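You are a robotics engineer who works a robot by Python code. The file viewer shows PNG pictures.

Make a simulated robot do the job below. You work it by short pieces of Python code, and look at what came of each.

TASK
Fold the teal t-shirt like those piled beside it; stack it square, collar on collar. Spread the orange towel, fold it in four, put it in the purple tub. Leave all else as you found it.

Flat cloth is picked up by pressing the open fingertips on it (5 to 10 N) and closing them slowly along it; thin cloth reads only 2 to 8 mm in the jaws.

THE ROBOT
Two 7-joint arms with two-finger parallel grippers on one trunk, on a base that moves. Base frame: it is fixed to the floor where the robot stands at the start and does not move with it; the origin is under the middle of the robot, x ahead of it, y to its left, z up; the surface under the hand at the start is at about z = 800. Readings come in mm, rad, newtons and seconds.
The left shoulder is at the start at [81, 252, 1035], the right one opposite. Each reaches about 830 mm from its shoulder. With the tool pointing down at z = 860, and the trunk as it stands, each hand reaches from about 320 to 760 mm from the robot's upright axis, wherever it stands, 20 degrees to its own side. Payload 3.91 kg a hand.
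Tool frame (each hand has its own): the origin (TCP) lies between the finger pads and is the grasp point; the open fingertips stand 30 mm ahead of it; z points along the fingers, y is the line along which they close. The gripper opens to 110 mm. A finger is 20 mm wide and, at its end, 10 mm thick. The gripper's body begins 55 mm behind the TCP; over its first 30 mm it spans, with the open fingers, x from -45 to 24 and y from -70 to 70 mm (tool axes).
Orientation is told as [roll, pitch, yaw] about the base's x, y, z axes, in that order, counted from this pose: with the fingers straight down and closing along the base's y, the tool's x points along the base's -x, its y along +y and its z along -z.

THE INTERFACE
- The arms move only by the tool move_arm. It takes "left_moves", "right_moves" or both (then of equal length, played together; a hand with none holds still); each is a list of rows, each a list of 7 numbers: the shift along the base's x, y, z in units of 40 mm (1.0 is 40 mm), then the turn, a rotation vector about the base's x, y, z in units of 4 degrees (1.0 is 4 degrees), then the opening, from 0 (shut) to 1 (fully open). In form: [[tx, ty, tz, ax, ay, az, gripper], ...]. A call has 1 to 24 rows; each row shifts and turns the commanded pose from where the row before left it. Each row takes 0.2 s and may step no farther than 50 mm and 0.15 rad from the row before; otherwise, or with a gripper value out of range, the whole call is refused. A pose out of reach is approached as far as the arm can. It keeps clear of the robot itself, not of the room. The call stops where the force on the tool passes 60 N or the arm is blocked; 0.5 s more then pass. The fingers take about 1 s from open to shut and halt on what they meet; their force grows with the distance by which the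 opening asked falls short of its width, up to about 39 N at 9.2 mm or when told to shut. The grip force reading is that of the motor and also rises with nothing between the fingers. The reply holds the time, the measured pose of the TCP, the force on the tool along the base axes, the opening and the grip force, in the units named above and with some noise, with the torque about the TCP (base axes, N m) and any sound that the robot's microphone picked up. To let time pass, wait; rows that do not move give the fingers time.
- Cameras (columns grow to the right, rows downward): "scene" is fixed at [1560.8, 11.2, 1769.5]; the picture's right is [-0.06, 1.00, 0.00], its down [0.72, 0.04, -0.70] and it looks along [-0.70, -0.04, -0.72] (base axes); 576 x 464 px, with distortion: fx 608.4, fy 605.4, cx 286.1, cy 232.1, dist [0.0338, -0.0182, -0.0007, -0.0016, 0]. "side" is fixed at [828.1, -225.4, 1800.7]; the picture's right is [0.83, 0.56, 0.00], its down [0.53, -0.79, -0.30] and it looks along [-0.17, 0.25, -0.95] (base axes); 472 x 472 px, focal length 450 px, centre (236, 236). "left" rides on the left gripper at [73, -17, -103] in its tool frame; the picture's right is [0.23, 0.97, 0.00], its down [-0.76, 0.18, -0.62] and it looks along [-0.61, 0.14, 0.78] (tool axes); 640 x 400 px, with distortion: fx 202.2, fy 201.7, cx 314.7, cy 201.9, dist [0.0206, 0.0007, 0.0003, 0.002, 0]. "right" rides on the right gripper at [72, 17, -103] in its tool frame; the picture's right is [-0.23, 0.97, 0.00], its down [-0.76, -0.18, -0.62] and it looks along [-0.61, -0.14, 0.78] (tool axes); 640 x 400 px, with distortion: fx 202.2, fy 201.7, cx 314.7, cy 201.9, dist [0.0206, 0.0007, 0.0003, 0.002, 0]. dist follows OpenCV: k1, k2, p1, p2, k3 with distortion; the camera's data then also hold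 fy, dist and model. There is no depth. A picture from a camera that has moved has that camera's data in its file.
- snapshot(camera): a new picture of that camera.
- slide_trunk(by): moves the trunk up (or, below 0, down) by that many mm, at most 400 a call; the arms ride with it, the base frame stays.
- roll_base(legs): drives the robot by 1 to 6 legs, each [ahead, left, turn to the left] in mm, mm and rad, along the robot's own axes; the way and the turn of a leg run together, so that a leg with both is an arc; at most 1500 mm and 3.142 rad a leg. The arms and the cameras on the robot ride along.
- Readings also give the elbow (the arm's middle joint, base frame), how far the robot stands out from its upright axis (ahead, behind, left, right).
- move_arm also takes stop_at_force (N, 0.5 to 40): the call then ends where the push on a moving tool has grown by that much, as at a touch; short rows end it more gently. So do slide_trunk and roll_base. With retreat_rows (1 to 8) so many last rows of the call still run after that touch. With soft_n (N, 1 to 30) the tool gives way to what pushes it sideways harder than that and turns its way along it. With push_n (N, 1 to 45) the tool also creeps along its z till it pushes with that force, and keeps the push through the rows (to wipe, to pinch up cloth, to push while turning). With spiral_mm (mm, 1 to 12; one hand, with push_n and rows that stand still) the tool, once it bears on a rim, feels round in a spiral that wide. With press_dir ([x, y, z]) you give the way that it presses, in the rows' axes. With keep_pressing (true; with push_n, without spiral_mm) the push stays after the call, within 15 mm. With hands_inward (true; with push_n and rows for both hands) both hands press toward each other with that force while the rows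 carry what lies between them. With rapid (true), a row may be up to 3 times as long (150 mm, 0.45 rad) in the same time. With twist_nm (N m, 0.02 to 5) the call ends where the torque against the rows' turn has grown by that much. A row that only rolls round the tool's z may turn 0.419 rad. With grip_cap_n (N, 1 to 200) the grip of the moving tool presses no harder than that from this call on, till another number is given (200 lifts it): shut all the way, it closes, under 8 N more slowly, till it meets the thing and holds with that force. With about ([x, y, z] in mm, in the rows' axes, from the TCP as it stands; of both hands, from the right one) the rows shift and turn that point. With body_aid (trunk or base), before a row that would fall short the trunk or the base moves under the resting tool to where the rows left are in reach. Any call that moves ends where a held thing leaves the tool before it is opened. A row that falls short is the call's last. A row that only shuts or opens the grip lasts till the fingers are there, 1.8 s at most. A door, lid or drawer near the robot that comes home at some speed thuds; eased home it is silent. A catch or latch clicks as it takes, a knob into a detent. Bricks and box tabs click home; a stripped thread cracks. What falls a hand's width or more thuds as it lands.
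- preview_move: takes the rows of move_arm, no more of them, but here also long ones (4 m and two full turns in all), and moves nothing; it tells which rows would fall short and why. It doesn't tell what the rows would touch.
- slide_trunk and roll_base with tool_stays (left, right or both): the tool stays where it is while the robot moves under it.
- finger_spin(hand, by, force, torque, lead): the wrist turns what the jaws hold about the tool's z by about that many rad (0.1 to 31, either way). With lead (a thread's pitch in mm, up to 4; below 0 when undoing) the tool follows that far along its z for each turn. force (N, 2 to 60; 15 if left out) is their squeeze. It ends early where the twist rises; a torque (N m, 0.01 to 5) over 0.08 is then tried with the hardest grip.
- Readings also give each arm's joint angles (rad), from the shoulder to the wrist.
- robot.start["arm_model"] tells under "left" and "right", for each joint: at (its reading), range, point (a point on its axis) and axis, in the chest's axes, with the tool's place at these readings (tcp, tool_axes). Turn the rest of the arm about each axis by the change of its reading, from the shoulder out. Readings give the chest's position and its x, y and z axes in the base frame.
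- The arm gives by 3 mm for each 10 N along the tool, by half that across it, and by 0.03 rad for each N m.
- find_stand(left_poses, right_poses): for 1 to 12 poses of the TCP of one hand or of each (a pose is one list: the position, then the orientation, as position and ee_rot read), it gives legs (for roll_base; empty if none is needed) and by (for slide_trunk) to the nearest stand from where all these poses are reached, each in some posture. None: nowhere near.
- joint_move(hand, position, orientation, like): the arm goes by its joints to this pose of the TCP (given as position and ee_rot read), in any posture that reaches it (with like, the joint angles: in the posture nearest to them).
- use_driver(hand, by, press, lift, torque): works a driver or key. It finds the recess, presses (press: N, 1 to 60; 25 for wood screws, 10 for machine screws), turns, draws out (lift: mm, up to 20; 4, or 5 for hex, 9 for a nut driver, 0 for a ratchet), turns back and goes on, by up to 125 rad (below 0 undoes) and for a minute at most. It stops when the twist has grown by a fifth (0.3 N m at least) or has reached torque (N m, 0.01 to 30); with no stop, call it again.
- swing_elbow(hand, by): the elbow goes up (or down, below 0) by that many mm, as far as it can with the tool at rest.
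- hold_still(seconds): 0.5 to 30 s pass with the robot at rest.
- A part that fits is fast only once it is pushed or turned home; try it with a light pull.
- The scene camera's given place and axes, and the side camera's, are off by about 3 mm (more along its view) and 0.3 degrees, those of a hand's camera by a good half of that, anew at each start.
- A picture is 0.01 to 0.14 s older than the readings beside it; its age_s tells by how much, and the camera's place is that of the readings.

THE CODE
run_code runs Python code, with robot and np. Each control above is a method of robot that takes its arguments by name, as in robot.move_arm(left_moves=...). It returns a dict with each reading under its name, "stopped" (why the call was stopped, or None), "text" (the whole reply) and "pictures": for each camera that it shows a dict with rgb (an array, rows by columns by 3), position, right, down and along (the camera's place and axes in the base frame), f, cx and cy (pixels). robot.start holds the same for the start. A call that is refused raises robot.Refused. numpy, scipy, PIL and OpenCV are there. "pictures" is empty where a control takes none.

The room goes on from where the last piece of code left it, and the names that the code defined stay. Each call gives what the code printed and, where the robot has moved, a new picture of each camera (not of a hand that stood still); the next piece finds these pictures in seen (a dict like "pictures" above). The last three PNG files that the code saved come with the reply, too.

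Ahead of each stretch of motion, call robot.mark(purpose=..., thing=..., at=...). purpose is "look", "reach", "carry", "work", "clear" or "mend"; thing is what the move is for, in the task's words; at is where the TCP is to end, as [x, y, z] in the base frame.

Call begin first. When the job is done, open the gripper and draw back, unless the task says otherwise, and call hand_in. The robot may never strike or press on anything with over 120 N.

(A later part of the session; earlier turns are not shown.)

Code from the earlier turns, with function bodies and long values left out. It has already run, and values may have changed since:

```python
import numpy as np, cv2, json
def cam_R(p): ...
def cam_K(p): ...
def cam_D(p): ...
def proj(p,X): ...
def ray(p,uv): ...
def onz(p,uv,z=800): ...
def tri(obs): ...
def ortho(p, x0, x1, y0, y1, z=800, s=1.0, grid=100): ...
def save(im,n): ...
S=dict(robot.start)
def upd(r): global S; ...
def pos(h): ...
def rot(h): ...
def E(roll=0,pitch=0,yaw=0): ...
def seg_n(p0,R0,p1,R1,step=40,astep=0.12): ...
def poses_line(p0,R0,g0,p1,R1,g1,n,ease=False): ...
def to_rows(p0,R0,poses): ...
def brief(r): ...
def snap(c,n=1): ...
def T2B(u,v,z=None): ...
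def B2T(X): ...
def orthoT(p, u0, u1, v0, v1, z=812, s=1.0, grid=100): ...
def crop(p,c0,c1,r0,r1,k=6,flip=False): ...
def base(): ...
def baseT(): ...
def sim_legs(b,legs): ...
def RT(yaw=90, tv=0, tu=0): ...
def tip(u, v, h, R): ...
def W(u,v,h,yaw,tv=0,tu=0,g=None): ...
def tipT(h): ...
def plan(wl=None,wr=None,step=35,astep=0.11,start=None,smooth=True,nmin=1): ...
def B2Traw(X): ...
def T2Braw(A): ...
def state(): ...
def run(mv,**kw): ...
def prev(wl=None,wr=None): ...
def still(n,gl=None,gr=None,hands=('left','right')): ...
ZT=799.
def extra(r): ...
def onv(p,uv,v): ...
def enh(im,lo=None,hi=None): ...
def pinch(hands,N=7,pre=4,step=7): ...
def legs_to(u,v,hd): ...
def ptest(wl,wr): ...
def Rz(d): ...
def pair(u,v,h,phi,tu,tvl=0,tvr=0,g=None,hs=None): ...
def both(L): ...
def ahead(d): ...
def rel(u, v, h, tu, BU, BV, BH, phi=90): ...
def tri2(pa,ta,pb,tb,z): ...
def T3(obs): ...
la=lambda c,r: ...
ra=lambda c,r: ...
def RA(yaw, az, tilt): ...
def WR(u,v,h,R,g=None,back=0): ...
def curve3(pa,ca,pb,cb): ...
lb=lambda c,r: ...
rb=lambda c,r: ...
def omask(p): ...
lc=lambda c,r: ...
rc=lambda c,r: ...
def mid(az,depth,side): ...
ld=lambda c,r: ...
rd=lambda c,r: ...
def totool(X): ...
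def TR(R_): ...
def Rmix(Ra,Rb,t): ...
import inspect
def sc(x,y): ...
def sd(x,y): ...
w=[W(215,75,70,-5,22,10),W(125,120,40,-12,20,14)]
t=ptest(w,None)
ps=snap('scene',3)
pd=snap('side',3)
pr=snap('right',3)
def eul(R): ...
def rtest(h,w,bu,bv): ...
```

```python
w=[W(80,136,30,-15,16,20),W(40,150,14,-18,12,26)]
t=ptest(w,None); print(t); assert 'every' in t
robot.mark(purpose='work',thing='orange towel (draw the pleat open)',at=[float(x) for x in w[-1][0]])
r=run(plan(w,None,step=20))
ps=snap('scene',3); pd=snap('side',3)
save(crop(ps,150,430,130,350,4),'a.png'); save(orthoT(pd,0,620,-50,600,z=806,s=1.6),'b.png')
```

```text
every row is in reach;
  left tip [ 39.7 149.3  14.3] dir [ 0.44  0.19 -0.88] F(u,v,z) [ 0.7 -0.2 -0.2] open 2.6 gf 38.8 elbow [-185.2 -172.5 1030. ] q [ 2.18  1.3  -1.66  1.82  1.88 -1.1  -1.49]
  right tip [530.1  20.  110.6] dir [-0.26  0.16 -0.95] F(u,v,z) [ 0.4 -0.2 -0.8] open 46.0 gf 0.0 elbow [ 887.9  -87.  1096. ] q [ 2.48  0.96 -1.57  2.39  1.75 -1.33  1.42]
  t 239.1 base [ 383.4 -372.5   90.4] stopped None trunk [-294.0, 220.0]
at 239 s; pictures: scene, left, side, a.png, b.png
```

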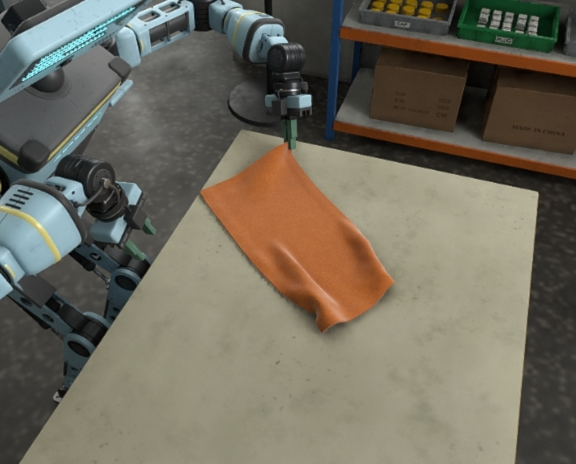

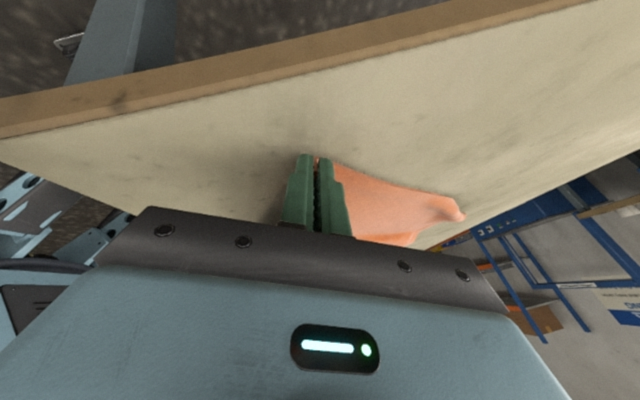

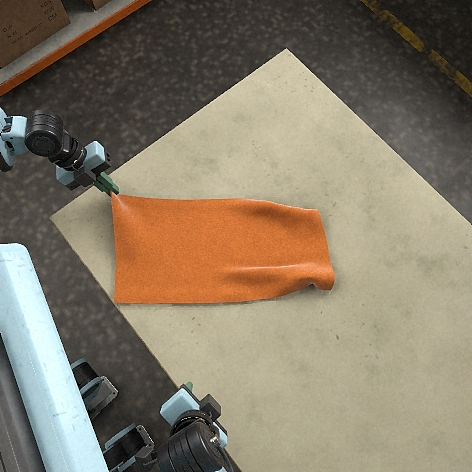

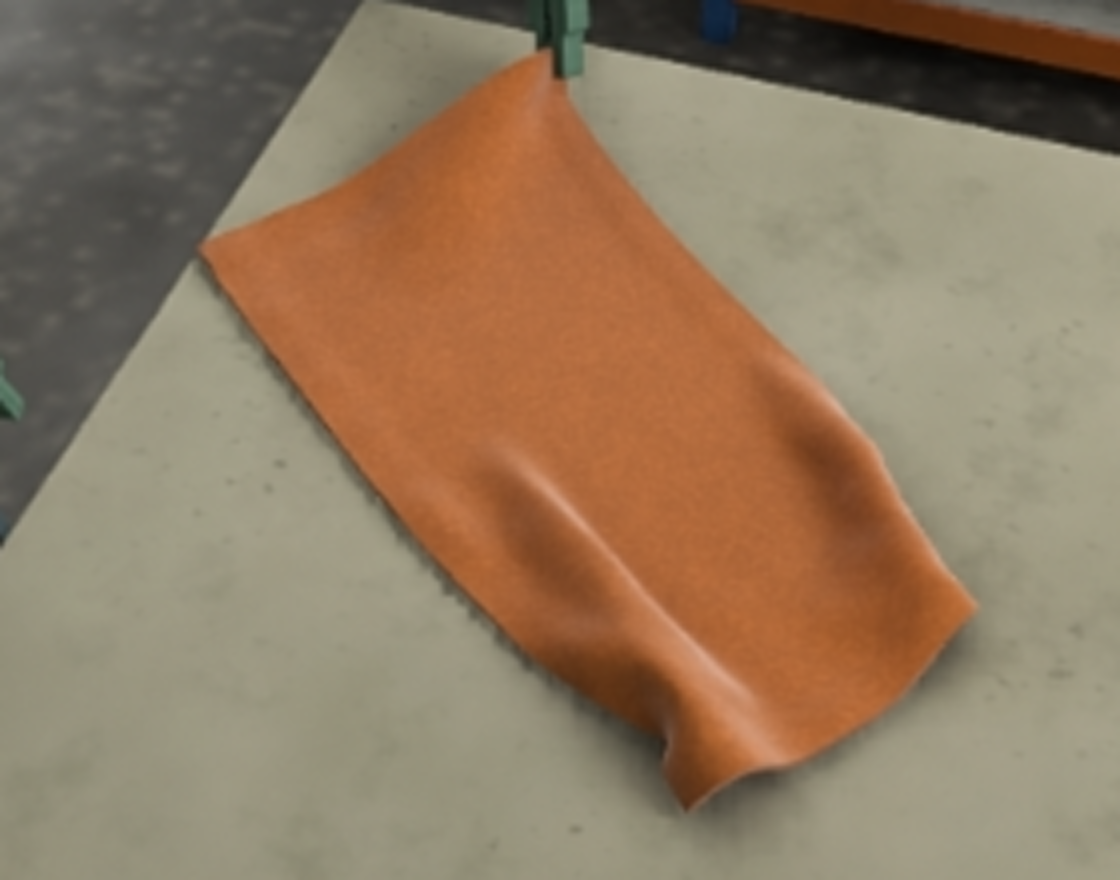

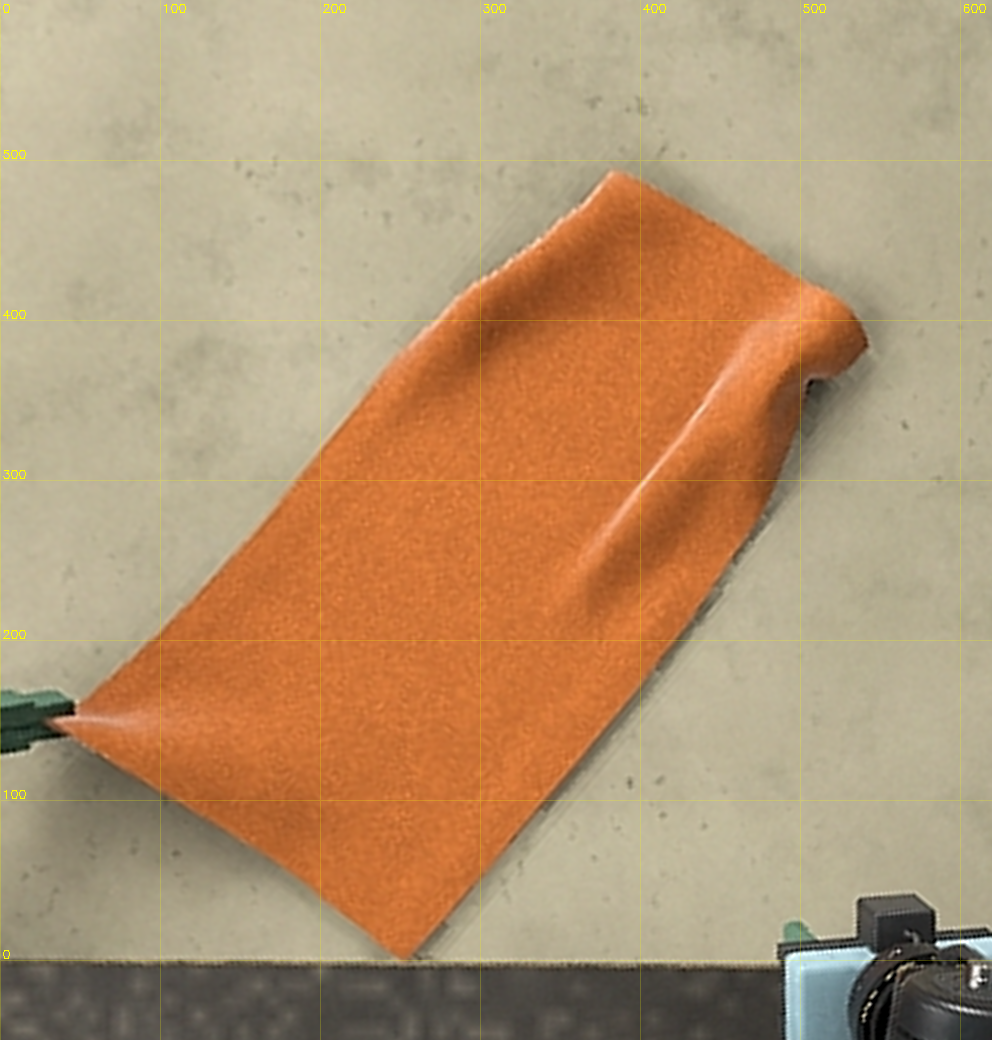

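```python
def sc(x,y): return np.array([150+(x+.5)/4-.5,130+(y+.5)/4-.5])
def so(u,v,z=806): return proj(pd,[T2B(u,v,z)])[0]
print('D',T3([(ps,sc(688,810)),(pd,so(542,385))]))
print('kink',T3([(ps,sc(665,770)),(pd,so(515,365))]))
print('crest',T3([(ps,sc(740,777)),(pd,so(520,415))]))
print('NR',T3([(ps,sc(199,245)),(pd,so(253,0))]))
print('FL',T3([(ps,sc(976,605)),(pd,so(385,493))]))
w=[W(34,150,22,-18,12,26,0.33),W(50,120,75,-8,10,18,0.33)]
t=ptest(w,None); print(t); assert 'every' in t
robot.mark(purpose='clear',thing='orange towel (left corner)',at=[float(x) for x in w[-1][0]])
r=run(still(2,gl=0.22,hands=('left',)))
r=run(plan(w,None,step=25))
robot.mark(purpose='reach',thing='orange towel (corners of its long edge)',at=[float(x) for x in T2B(255,22,ZT+30)])
r=upd(robot.roll_base(legs=legs_to(392,-302,90.4))); state()
ps=snap('scene',3); pd=snap('side',3)
save(crop(ps,280,370,270,350,10),'a.png'); save(orthoT(pd,0,620,-50,600,z=806,s=1.6),'b.png')
```

```text
D (array([543., 380.,  20.]), [[1.0, -0.4], [-0.2, 0.8]])
kink (array([517., 362.,   9.]), [[1.5, -0.5], [-0.3, 1.3]])
crest (array([524., 402.,  33.]), [[2.7, -1.1], [-0.6, 2.4]])
NR (array([260.,   0.,  25.]), [[0.9, -0.2], [-0.3, 1.0]])
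FL (array([390., 481.,  35.]), [[0.4, -0.2], [-0.1, 0.3]])
every row is in reach;
  >> left_mean force: [-0.02, -0.34, -0.2]
  >> right_mean force: [0.37, -0.34, -0.87]
  left tip [ 40.1 149.4  14.4] dir [ 0.44  0.19 -0.88] F(u,v,z) [-0.1 -0.3 -0.2] open 24.6 gf 0.1 elbow [-184.4 -172.2 1029.8] q [ 2.18  1.29 -1.66  1.82  1.88 -1.1  -1.49]
  right tip [530.1  20.  110.4] dir [-0.26  0.16 -0.95] F(u,v,z) [ 0.4 -0.2 -0.9] open 46.0 gf 0.1 elbow [ 887.9  -87.  1096. ] q [ 2.48  0.96 -1.57  2.39  1.75 -1.33  1.42]
  t 240.1 base [ 383.4 -372.5   90.4] stopped None trunk [-294.0, 220.0]
  left tip [ 50.4 119.6  74.8] dir [ 0.31  0.16 -0.94] F(u,v,z) [ 0.2 -0.4  0. ] open 36.6 gf 0.1 elbow [-184.8 -173.6 1048. ] q [ 2.32  1.29 -1.6   1.97  1.8  -1.34 -1.07]
  right tip [530.   19.9 110.4] dir [-0.26  0.16 -0.95] F(u,v,z) [ 0.4 -0.2 -0.9] open 46.0 gf 0.0 elbow [ 887.9  -87.  1096. ] q [ 2.48  0.96 -1.57  2.39  1.75 -1.33  1.42]
  t 241.4 base [ 383.4 -372.5   90.4] stopped None trunk [-294.0, 220.0]
  left tip [ 58.  190.7  74.2] dir [ 0.31  0.16 -0.94] F(u,v,z) [ 0.  -0.4 -0.3] open 36.6 gf 0.0 elbow [-176.2 -103.7 1047.9] q [ 2.32  1.3  -1.6   1.96  1.8  -1.34 -1.08]
  right tip [538.4  90.7 110. ] dir [-0.26  0.16 -0.95] F(u,v,z) [ 0.6 -0.2 -0.9] open 46.0 gf 0.0 elbow [ 896.   -17.2 1096. ] q [ 2.48  0.96 -1.57  2.39  1.75 -1.33  1.42]
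  t 242.7 base [ 384.8 -302.1   90.2] stopped None trunk [-291.0, 223.0]
at 243 s; pictures: scene, right, left, side, a.png, b.png
```

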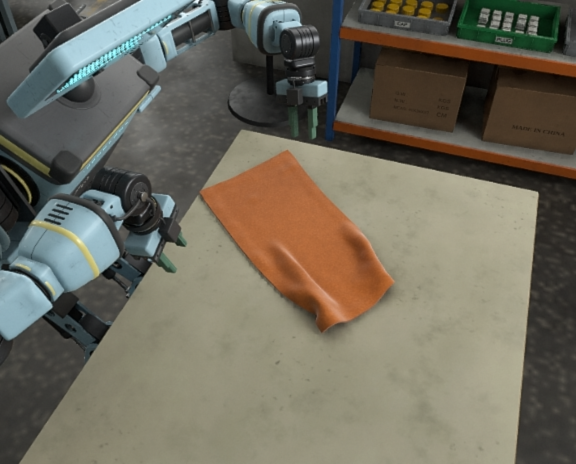

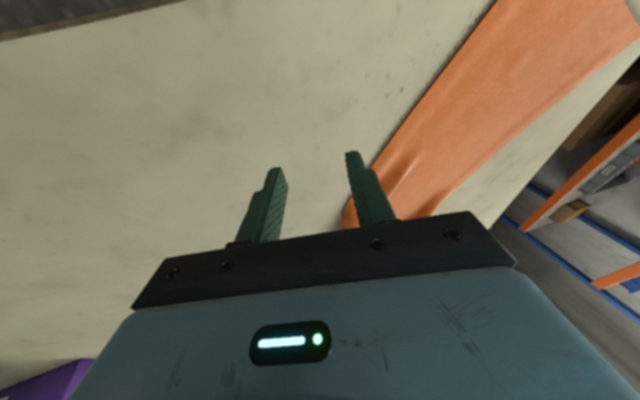

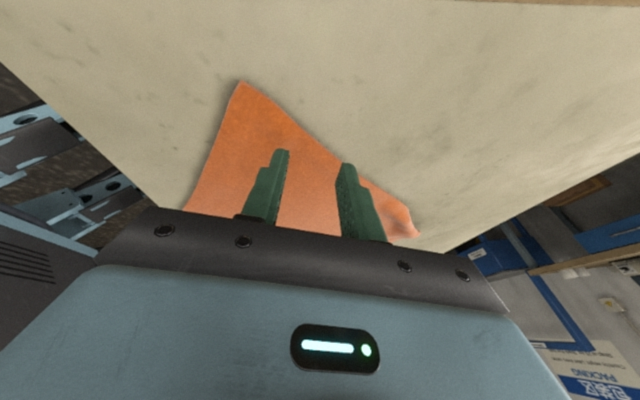

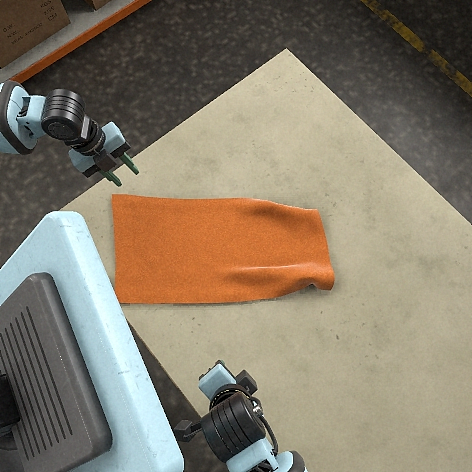

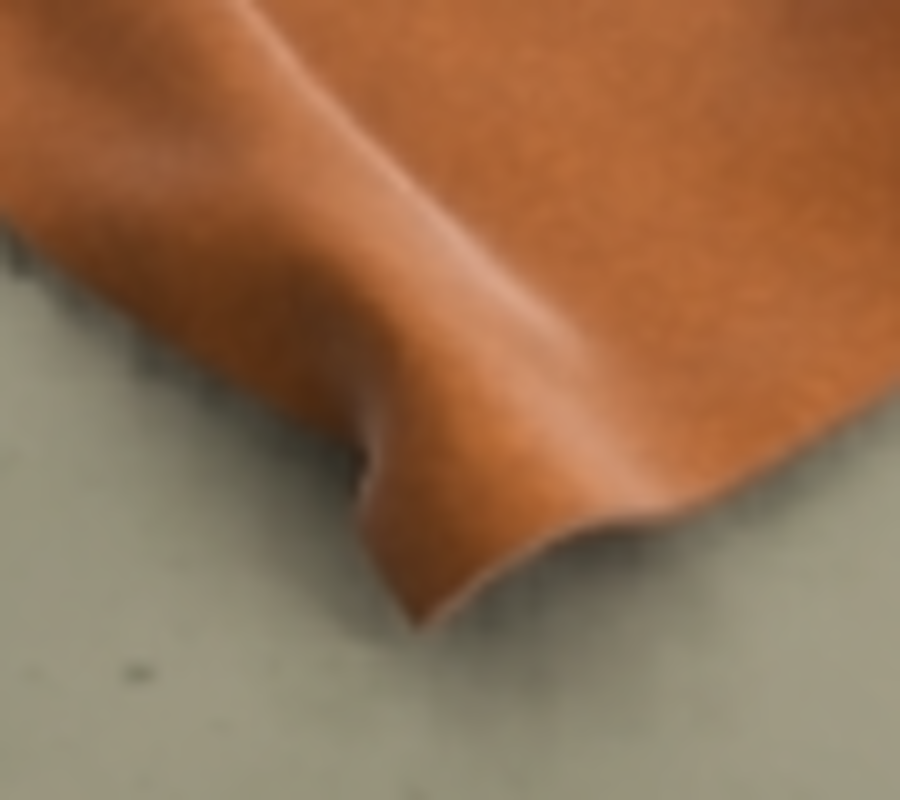

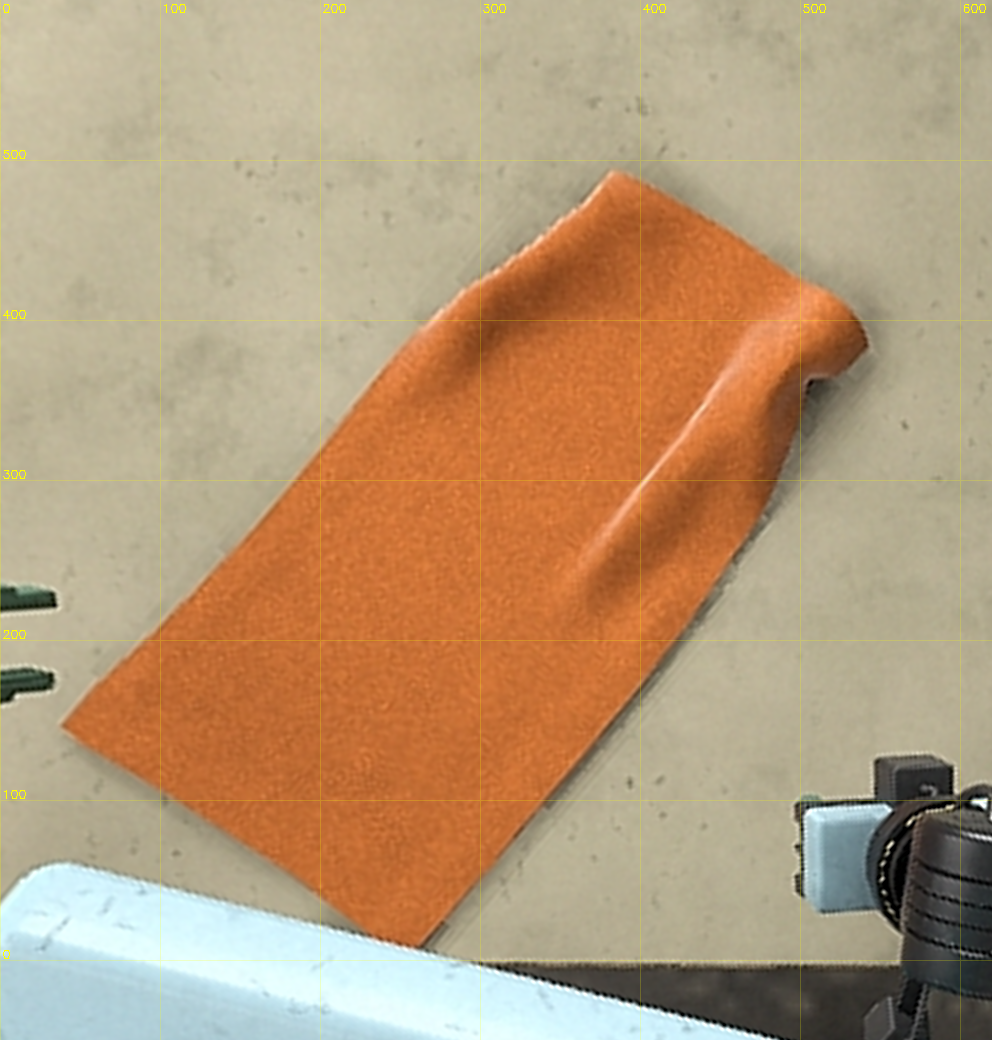

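```python
RN=RA(48,138,6); RD=RA(225,135,6)
wl=[W(170,80,85,25,6,5,0.33),WR(253,23,0,RN,0.33,back=55)]
wr=[W(545,260,120,160,10,-8,0.38),WR(519,387,0,RD,0.37,back=70)]
t=ptest(wl+[WR(253,23,0,RN)],wr+[WR(519,387,0,RD)]); print(t)
if 'every' in t:
    robot.mark(purpose='reach',thing='orange towel (corners of its long edge)',at=[float(x) for x in WR(519,387,0,RD)[0]])
    r=run(plan(wl,wr,step=35,astep=0.125))
    pl=snap('left',3); pr=snap('right',3)
    save(orthoT(pl,180,340,-40,120,z=802,s=5,grid=20),'a.png'); save(orthoT(pr,440,620,300,480,z=806,s=5,grid=20),'b.png')
```

```text
every row is in reach;
  left tip [257.4  19.   55.2] dir [-0.08  0.07 -0.99] F(u,v,z) [-0.2  0.   0.3] open 36.6 gf 0.0 elbow [ -26.3   60.1 1110.1] q [ 2.45  0.6  -1.66  2.48  1.73 -1.52  1.12]
  right tip [524.3 381.3  70.4] dir [-0.07  0.08 -0.99] F(u,v,z) [0.5 0.2 0.3] open 40.0 gf 0.2 elbow [ 704.6  105.7 1063.9] q [ 2.27  0.29 -1.58  0.95  1.65 -1.54 -1.69]
  t 247.0 base [ 384.9 -301.8   90.2] stopped None trunk [-291.0, 223.0]
at 247 s; pictures: scene, right, left, side, a.png, b.png
```

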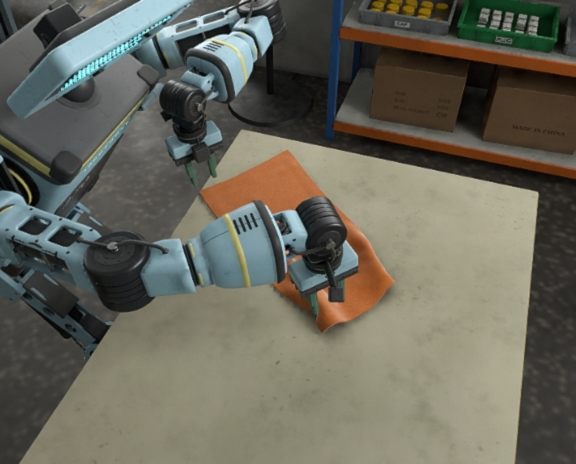

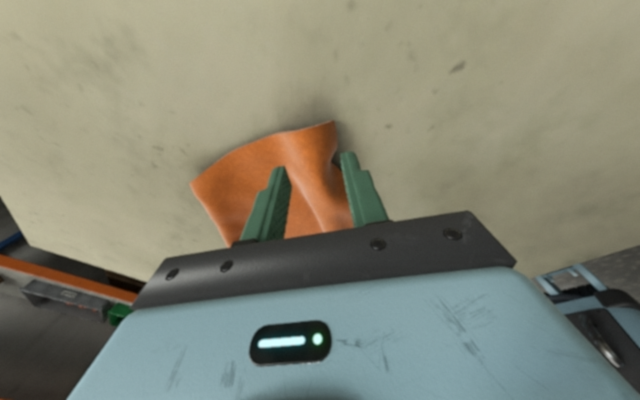

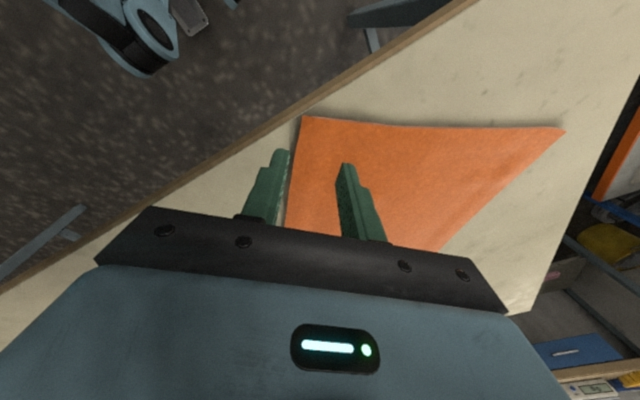

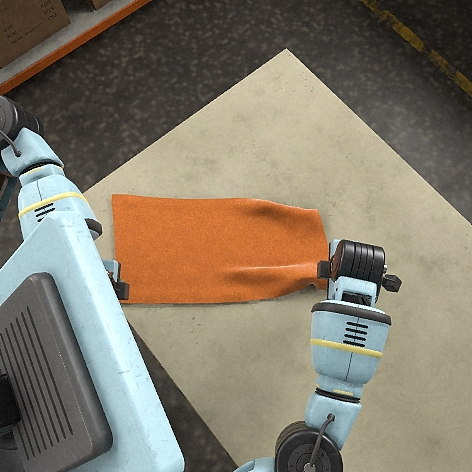

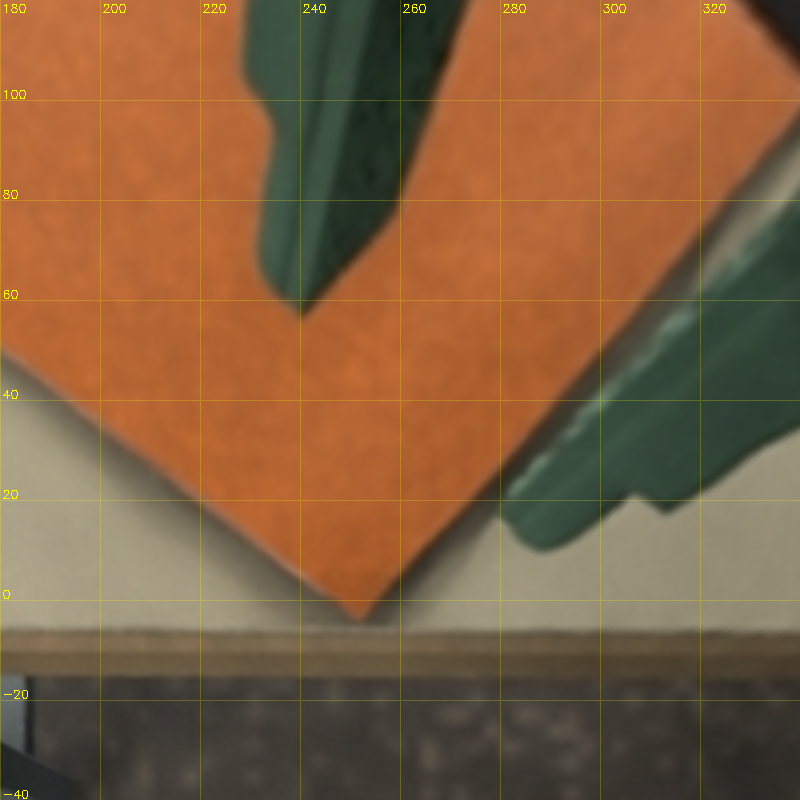

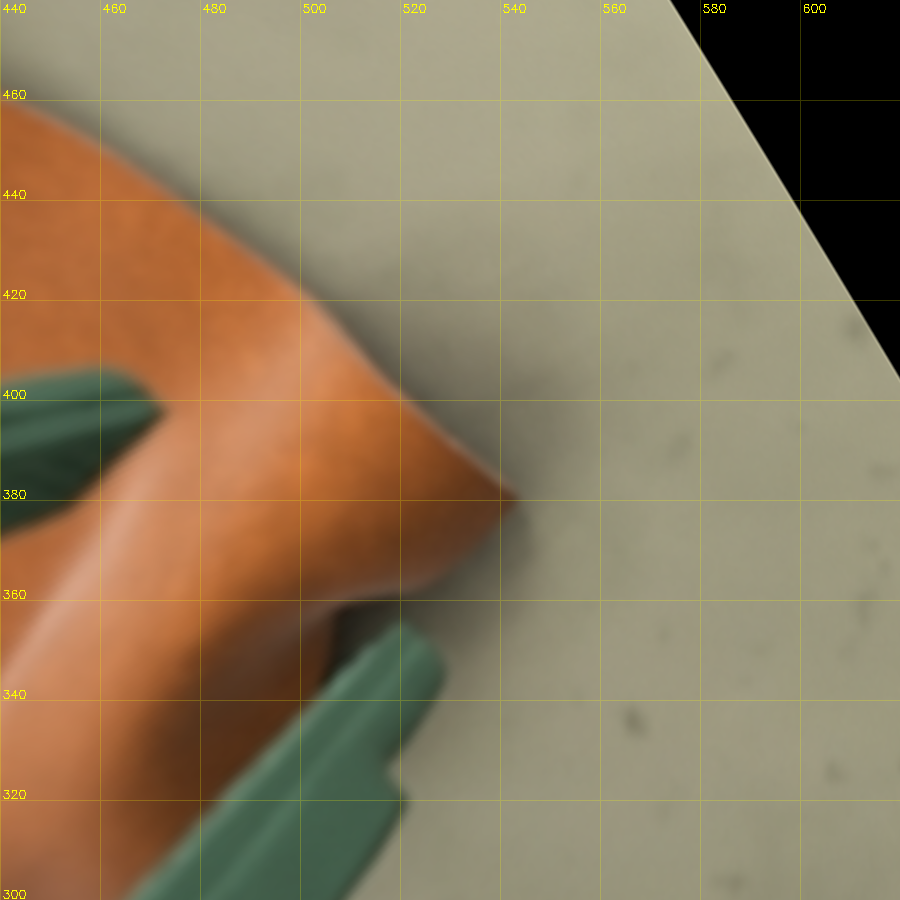

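```python
wl=[WR(252,19,6,RN,0.33)]; wr=[WR(521,383,6,RD,0.37)]
t=ptest(wl,wr); print(t); assert 'every' in t
r=run(plan(wl,wr,step=18))
r=pinch(('left','right'),N=7,pre=4,step=6)
pl=snap('left',2); pr=snap('right',2)
save(crop(pl,230,410,90,250,5),'a.png'); save(crop(pr,230,410,90,250,5),'b.png')
```

```text
every row is in reach;
  left tip [252.1  19.1   5.5] dir [-0.08  0.07 -0.99] F(u,v,z) [-0.2 -0.1  0.3] open 36.6 gf 0.1 elbow [ -27.    66.1 1082.1] q [ 2.36  0.6  -1.79  2.5   1.54 -1.48  1.15]
  right tip [521.  383.6   5.2] dir [-0.08  0.07 -0.99] F(u,v,z) [0.1 0.3 0. ] open 40.0 gf 0.2 elbow [ 703.2  107.3 1030.1] q [ 2.16  0.28 -1.6   0.94  1.61 -1.44 -1.7 ]
  t 248.2 base [ 384.9 -301.8   90.2] stopped None trunk [-291.0, 223.0]
  >> left_mean force: [1.31, 2.77, 7.72]
  >> right_mean force: [-0.11, 0.07, 6.49]
  left tip [251.7  20.8   8.3] dir [-0.08  0.08 -0.99] F(u,v,z) [0.6 4.6 7.4] open 2.4 gf 39.6 elbow [ -28.6   64.6 1082. ] q [ 2.37  0.6  -1.78  2.5   1.54 -1.48  1.16]
  right tip [519.7 383.9   2.3] dir [-0.08  0.08 -0.99] F(u,v,z) [-1.   0.6  6.8] open 6.4 gf 7.2 elbow [ 704.   107.5 1027. ] q [ 2.15  0.28 -1.6   0.95  1.6  -1.43 -1.69]
  t 255.7 base [ 384.9 -301.8   90.2] stopped None trunk [-291.0, 223.0]
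at 256 s; pictures: scene, right, left, side, a.png, b.png
```

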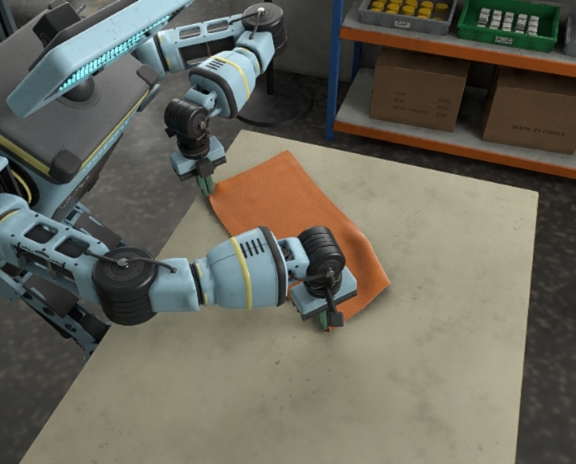

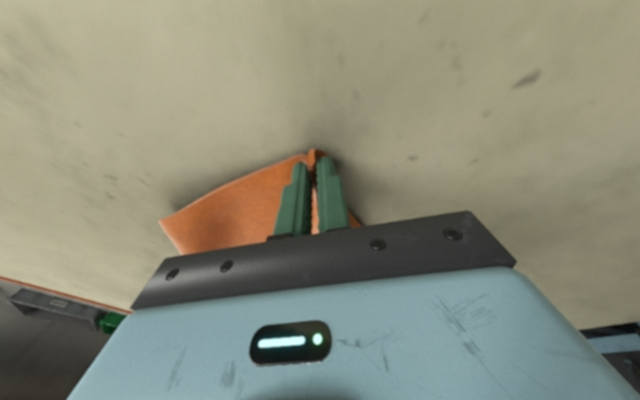

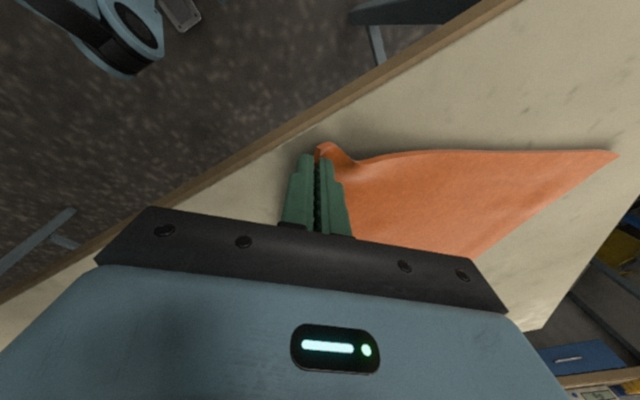

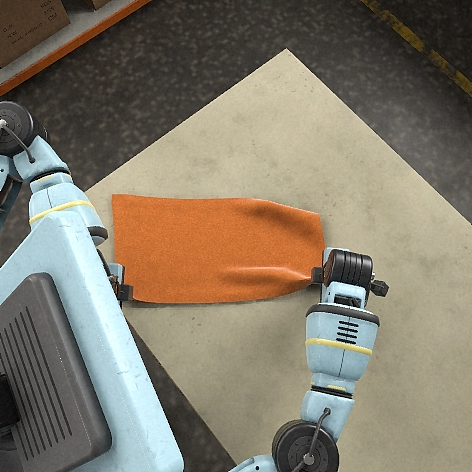

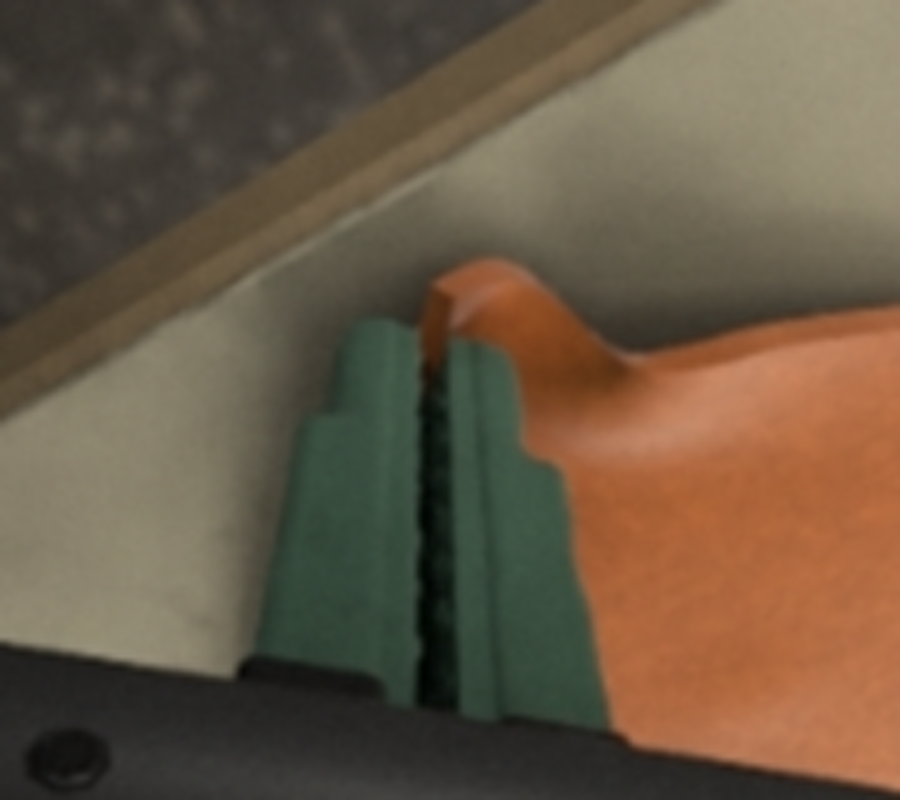

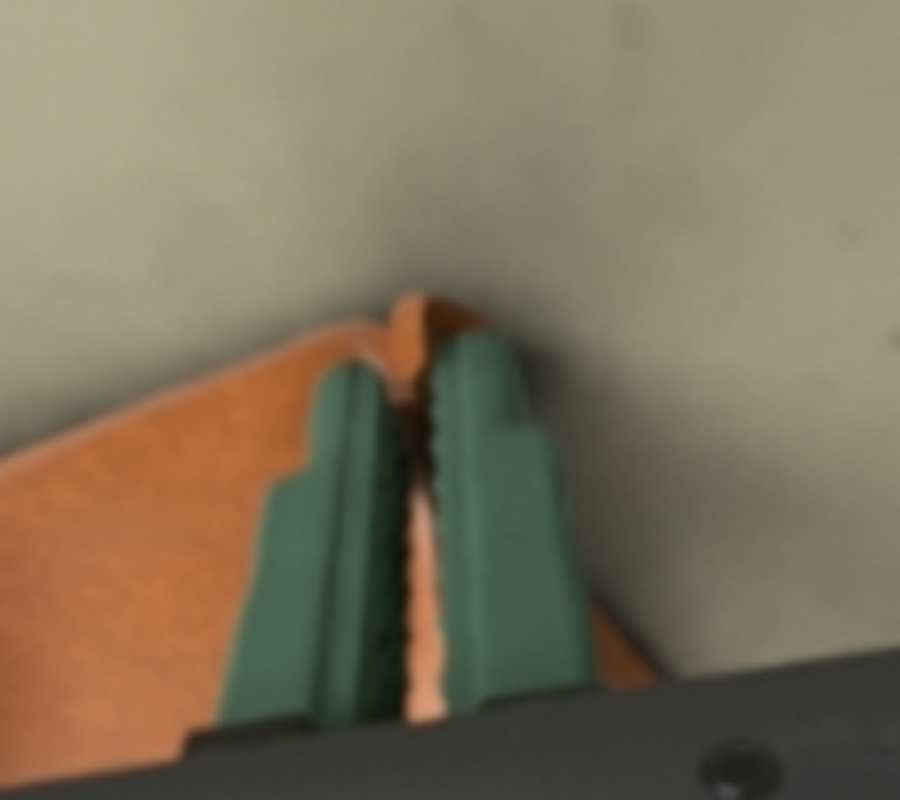

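```python
q=robot.snapshot(camera='side'); print({k:q[k] for k in q if 'grip' in k or 'opening' in k})
def pair(cu,cv,h,ang,sp,tilt,hl=0,hr=0):
    e=np.array([np.cos(np.radians(ang)),np.sin(np.radians(ang))])
    a=np.array([cu,cv])-e*sp/2; b=np.array([cu,cv])+e*sp/2
    return WR(a[0],a[1],h+hl,RA(ang,ang+90,tilt)),WR(b[0],b[1],h+hr,RA(180+ang,ang+90,tilt))
P=[pair(383,207,70,50,452,8),pair(378,260,210,33,454,22),pair(385,350,315,10,455,40),pair(388,420,335,0,455,50)]
wl=[p[0] for p in P]; wr=[p[1] for p in P]
t=ptest(wl,wr); print(t)
```

```text
{}
every row is in reach;
at 256 s; pictures: scene, side
```

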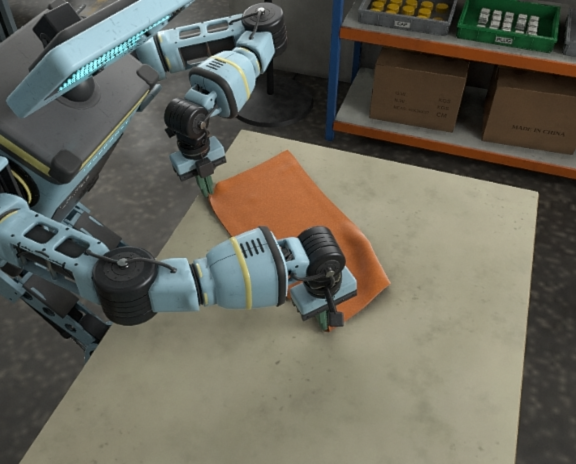

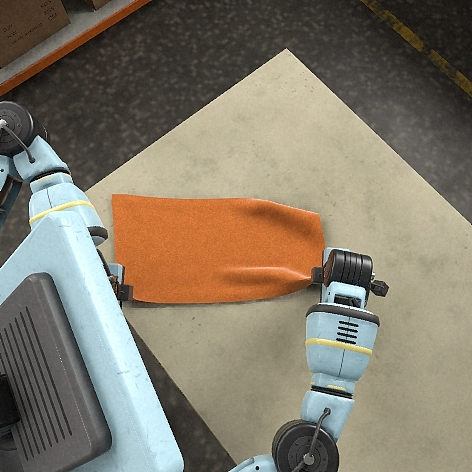

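```python
robot.mark(purpose='work',thing='orange towel (lift by the long edge to spread it)',at=[float(x) for x in wr[-1][0]])
r=run(plan(wl,wr,step=28,astep=0.1))
ps=snap('scene',2); pd=snap('side',2)
save(cv2.resize(ps['rgb'],None,fx=2,fy=2,interpolation=cv2.INTER_CUBIC),'a.png'); save(cv2.resize(pd['rgb'],None,fx=2,fy=2,interpolation=cv2.INTER_CUBIC),'b.png')
```

```text
left tip [160.4 418.3 332. ] dir [-0.01  0.76 -0.65] F(u,v,z) [1.1 0.4 0.9] open 2.4 gf 39.0 elbow [ -30.2   40.3 1156.1] q [ 2.61  0.61 -1.52  1.38  1.25 -1.33 -0.77]
  right tip [615.8 419.8 330.7] dir [-0.    0.76 -0.65] F(u,v,z) [-0.1 -0.7 -2.4] open 6.0 gf 4.9 elbow [ 807.5   43.2 1148.9] q [ 2.58  0.62 -1.47  1.38  1.24 -1.34 -0.78]
  t 260.3 base [ 385.  -301.9   90.2] stopped None trunk [-291.0, 223.0]
at 260 s; pictures: scene, right, left, side, a.png, b.png
```

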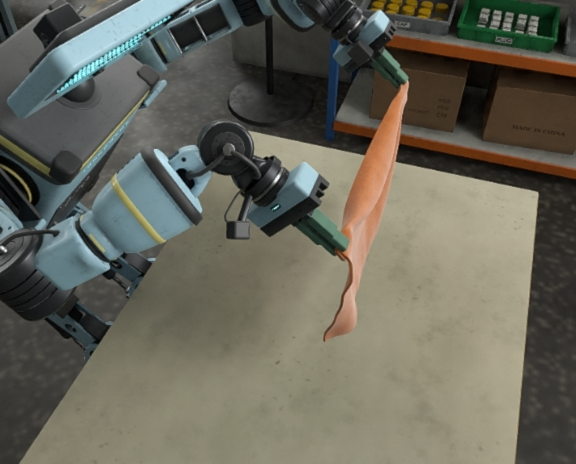

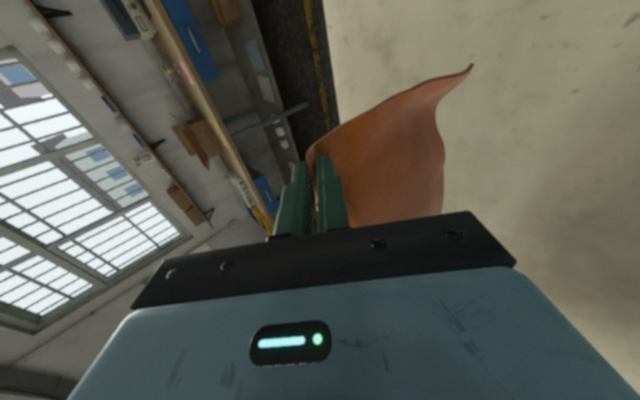

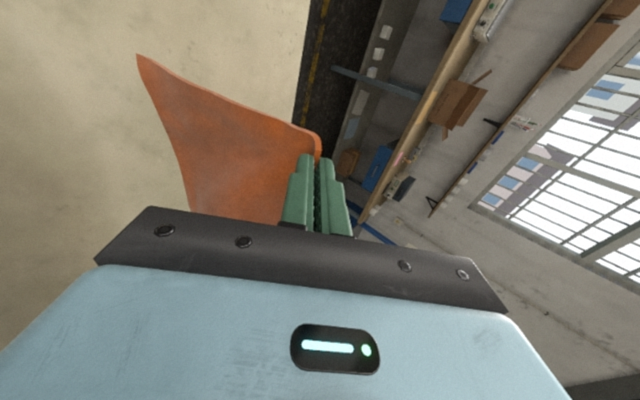

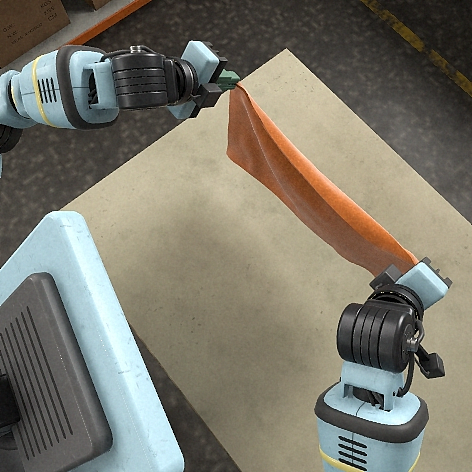

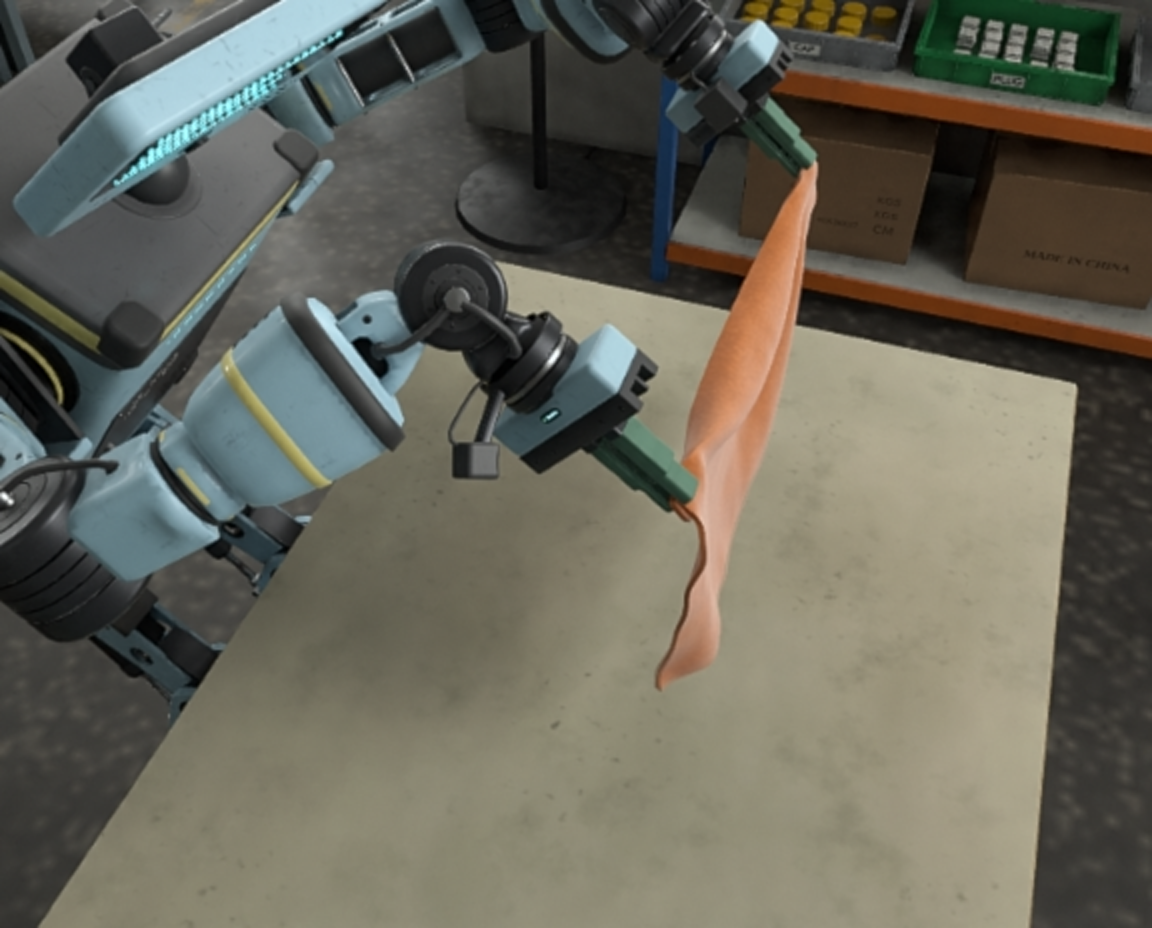

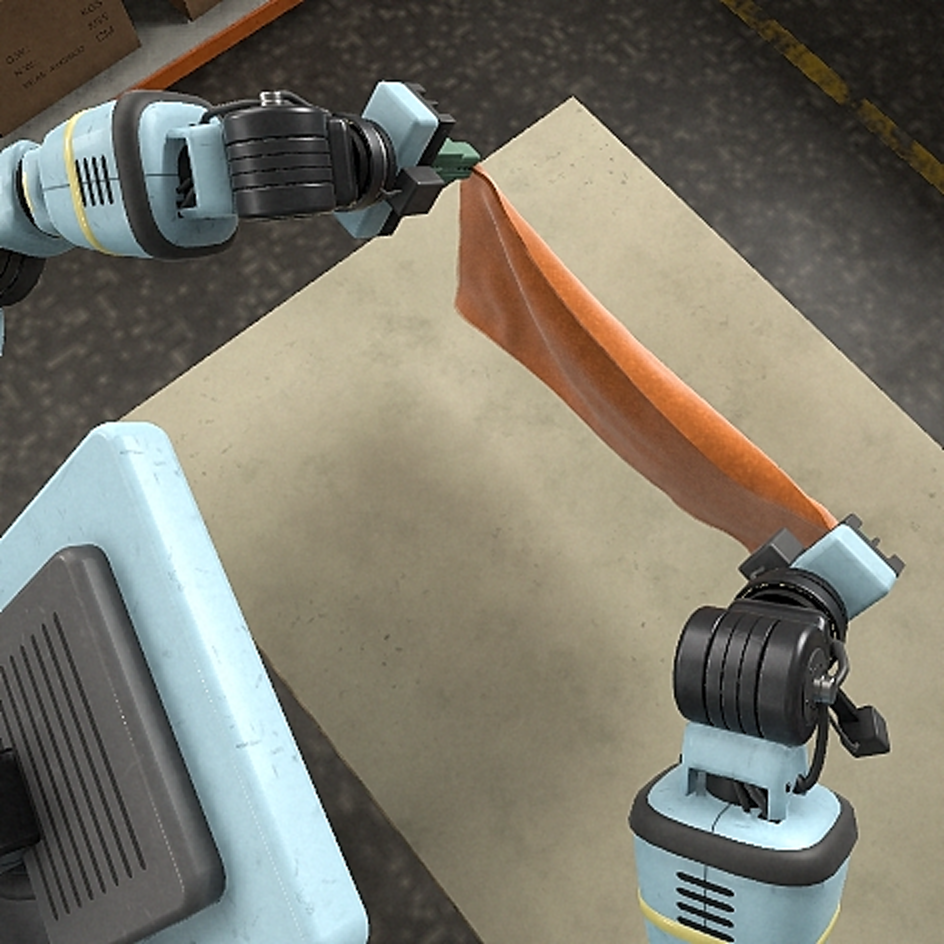

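```python
pl=snap('left',2); pr=snap('right',2); ps=snap('scene',2); pd=snap('side',2)
print(T3([(pr,np.array([472,65])),(ps,np.array([330,344]))]))
print(T3([(pl,np.array([138,55])),(pd,np.array([228,153]))]))
print(T3([(pl,np.array([138,55])),(pd,np.array([228,153]))]))
P=[pair(388,425,280,0,458,50),pair(388,390,238,0,460,48),pair(388,300,205,0,460,44),pair(388,190,110,0,460,38),pair(388,92,16,0,460,32)]
wl=[p[0] for p in P]; wr=[p[1] for p in P]
print(ptest(wl,wr))
save(cv2.resize(pr['rgb'],None,fx=1.5,fy=1.5),'a.png')
```

```text
(array([625., 411., 108.]), [[-2.8, 2.4], [-1.4, 0.9]])
(array([152., 411.,  49.]), [[4.3, 1.0], [-1.3, 1.0]])
(array([152., 411.,  49.]), [[4.3, 1.0], [-1.3, 1.0]])
left : row 5 (row 5: joint 4 at its end (1 is at the shoulder); short by 96.0 mm and 0.07 rad | right : row 5 (row 5: joint 4 at its end (1 is at the shoulder); short by 96.0 mm and 0.07 rad
at 263 s; pictures: scene, side, a.png
```

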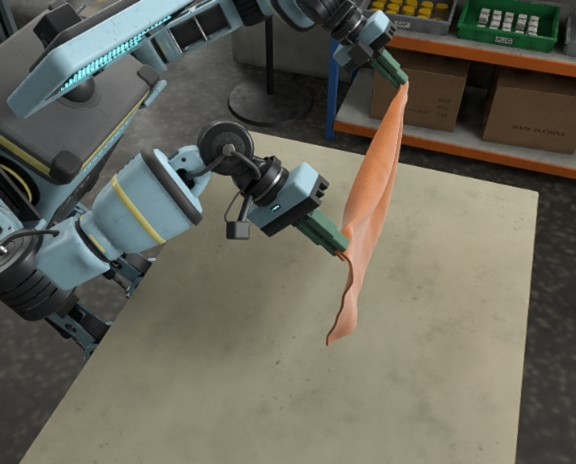

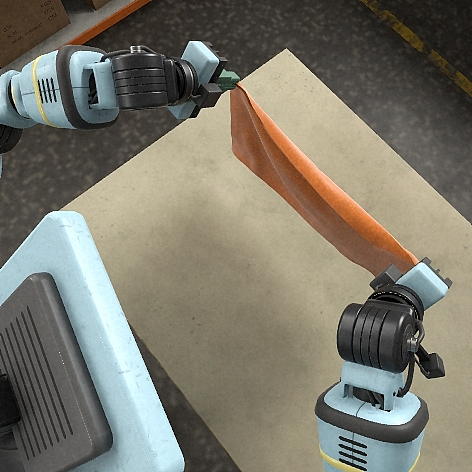

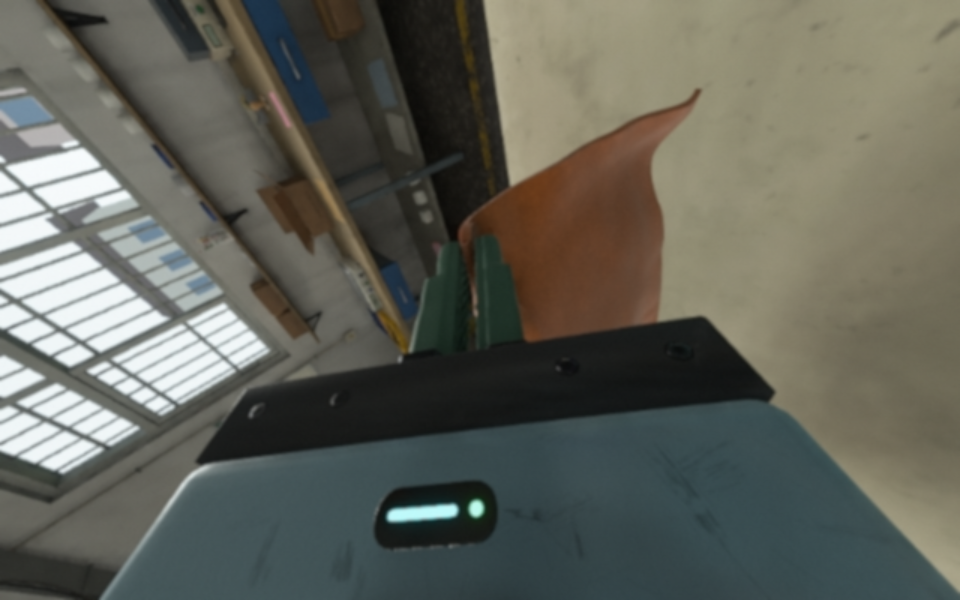

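```python
for vv,tl in((92,15),(110,20),(120,15),(120,22),(130,25)):
    P=[pair(388,425,285,0,458,50),pair(388,395,235,0,460,46),pair(388,300,190,0,460,38),pair(388,200,100,0,460,26),pair(388,vv,16,0,460,tl)]
    wl=[p[0] for p in P]; wr=[p[1] for p in P]
    print(vv,tl,ptest(wl,wr)[:150])
```

```text
92 15 every row is in reach;
110 20 every row is in reach;
120 15 every row is in reach;
120 22 every row is in reach;
130 25 every row is in reach;
at 264 s; pictures: scene, side
```

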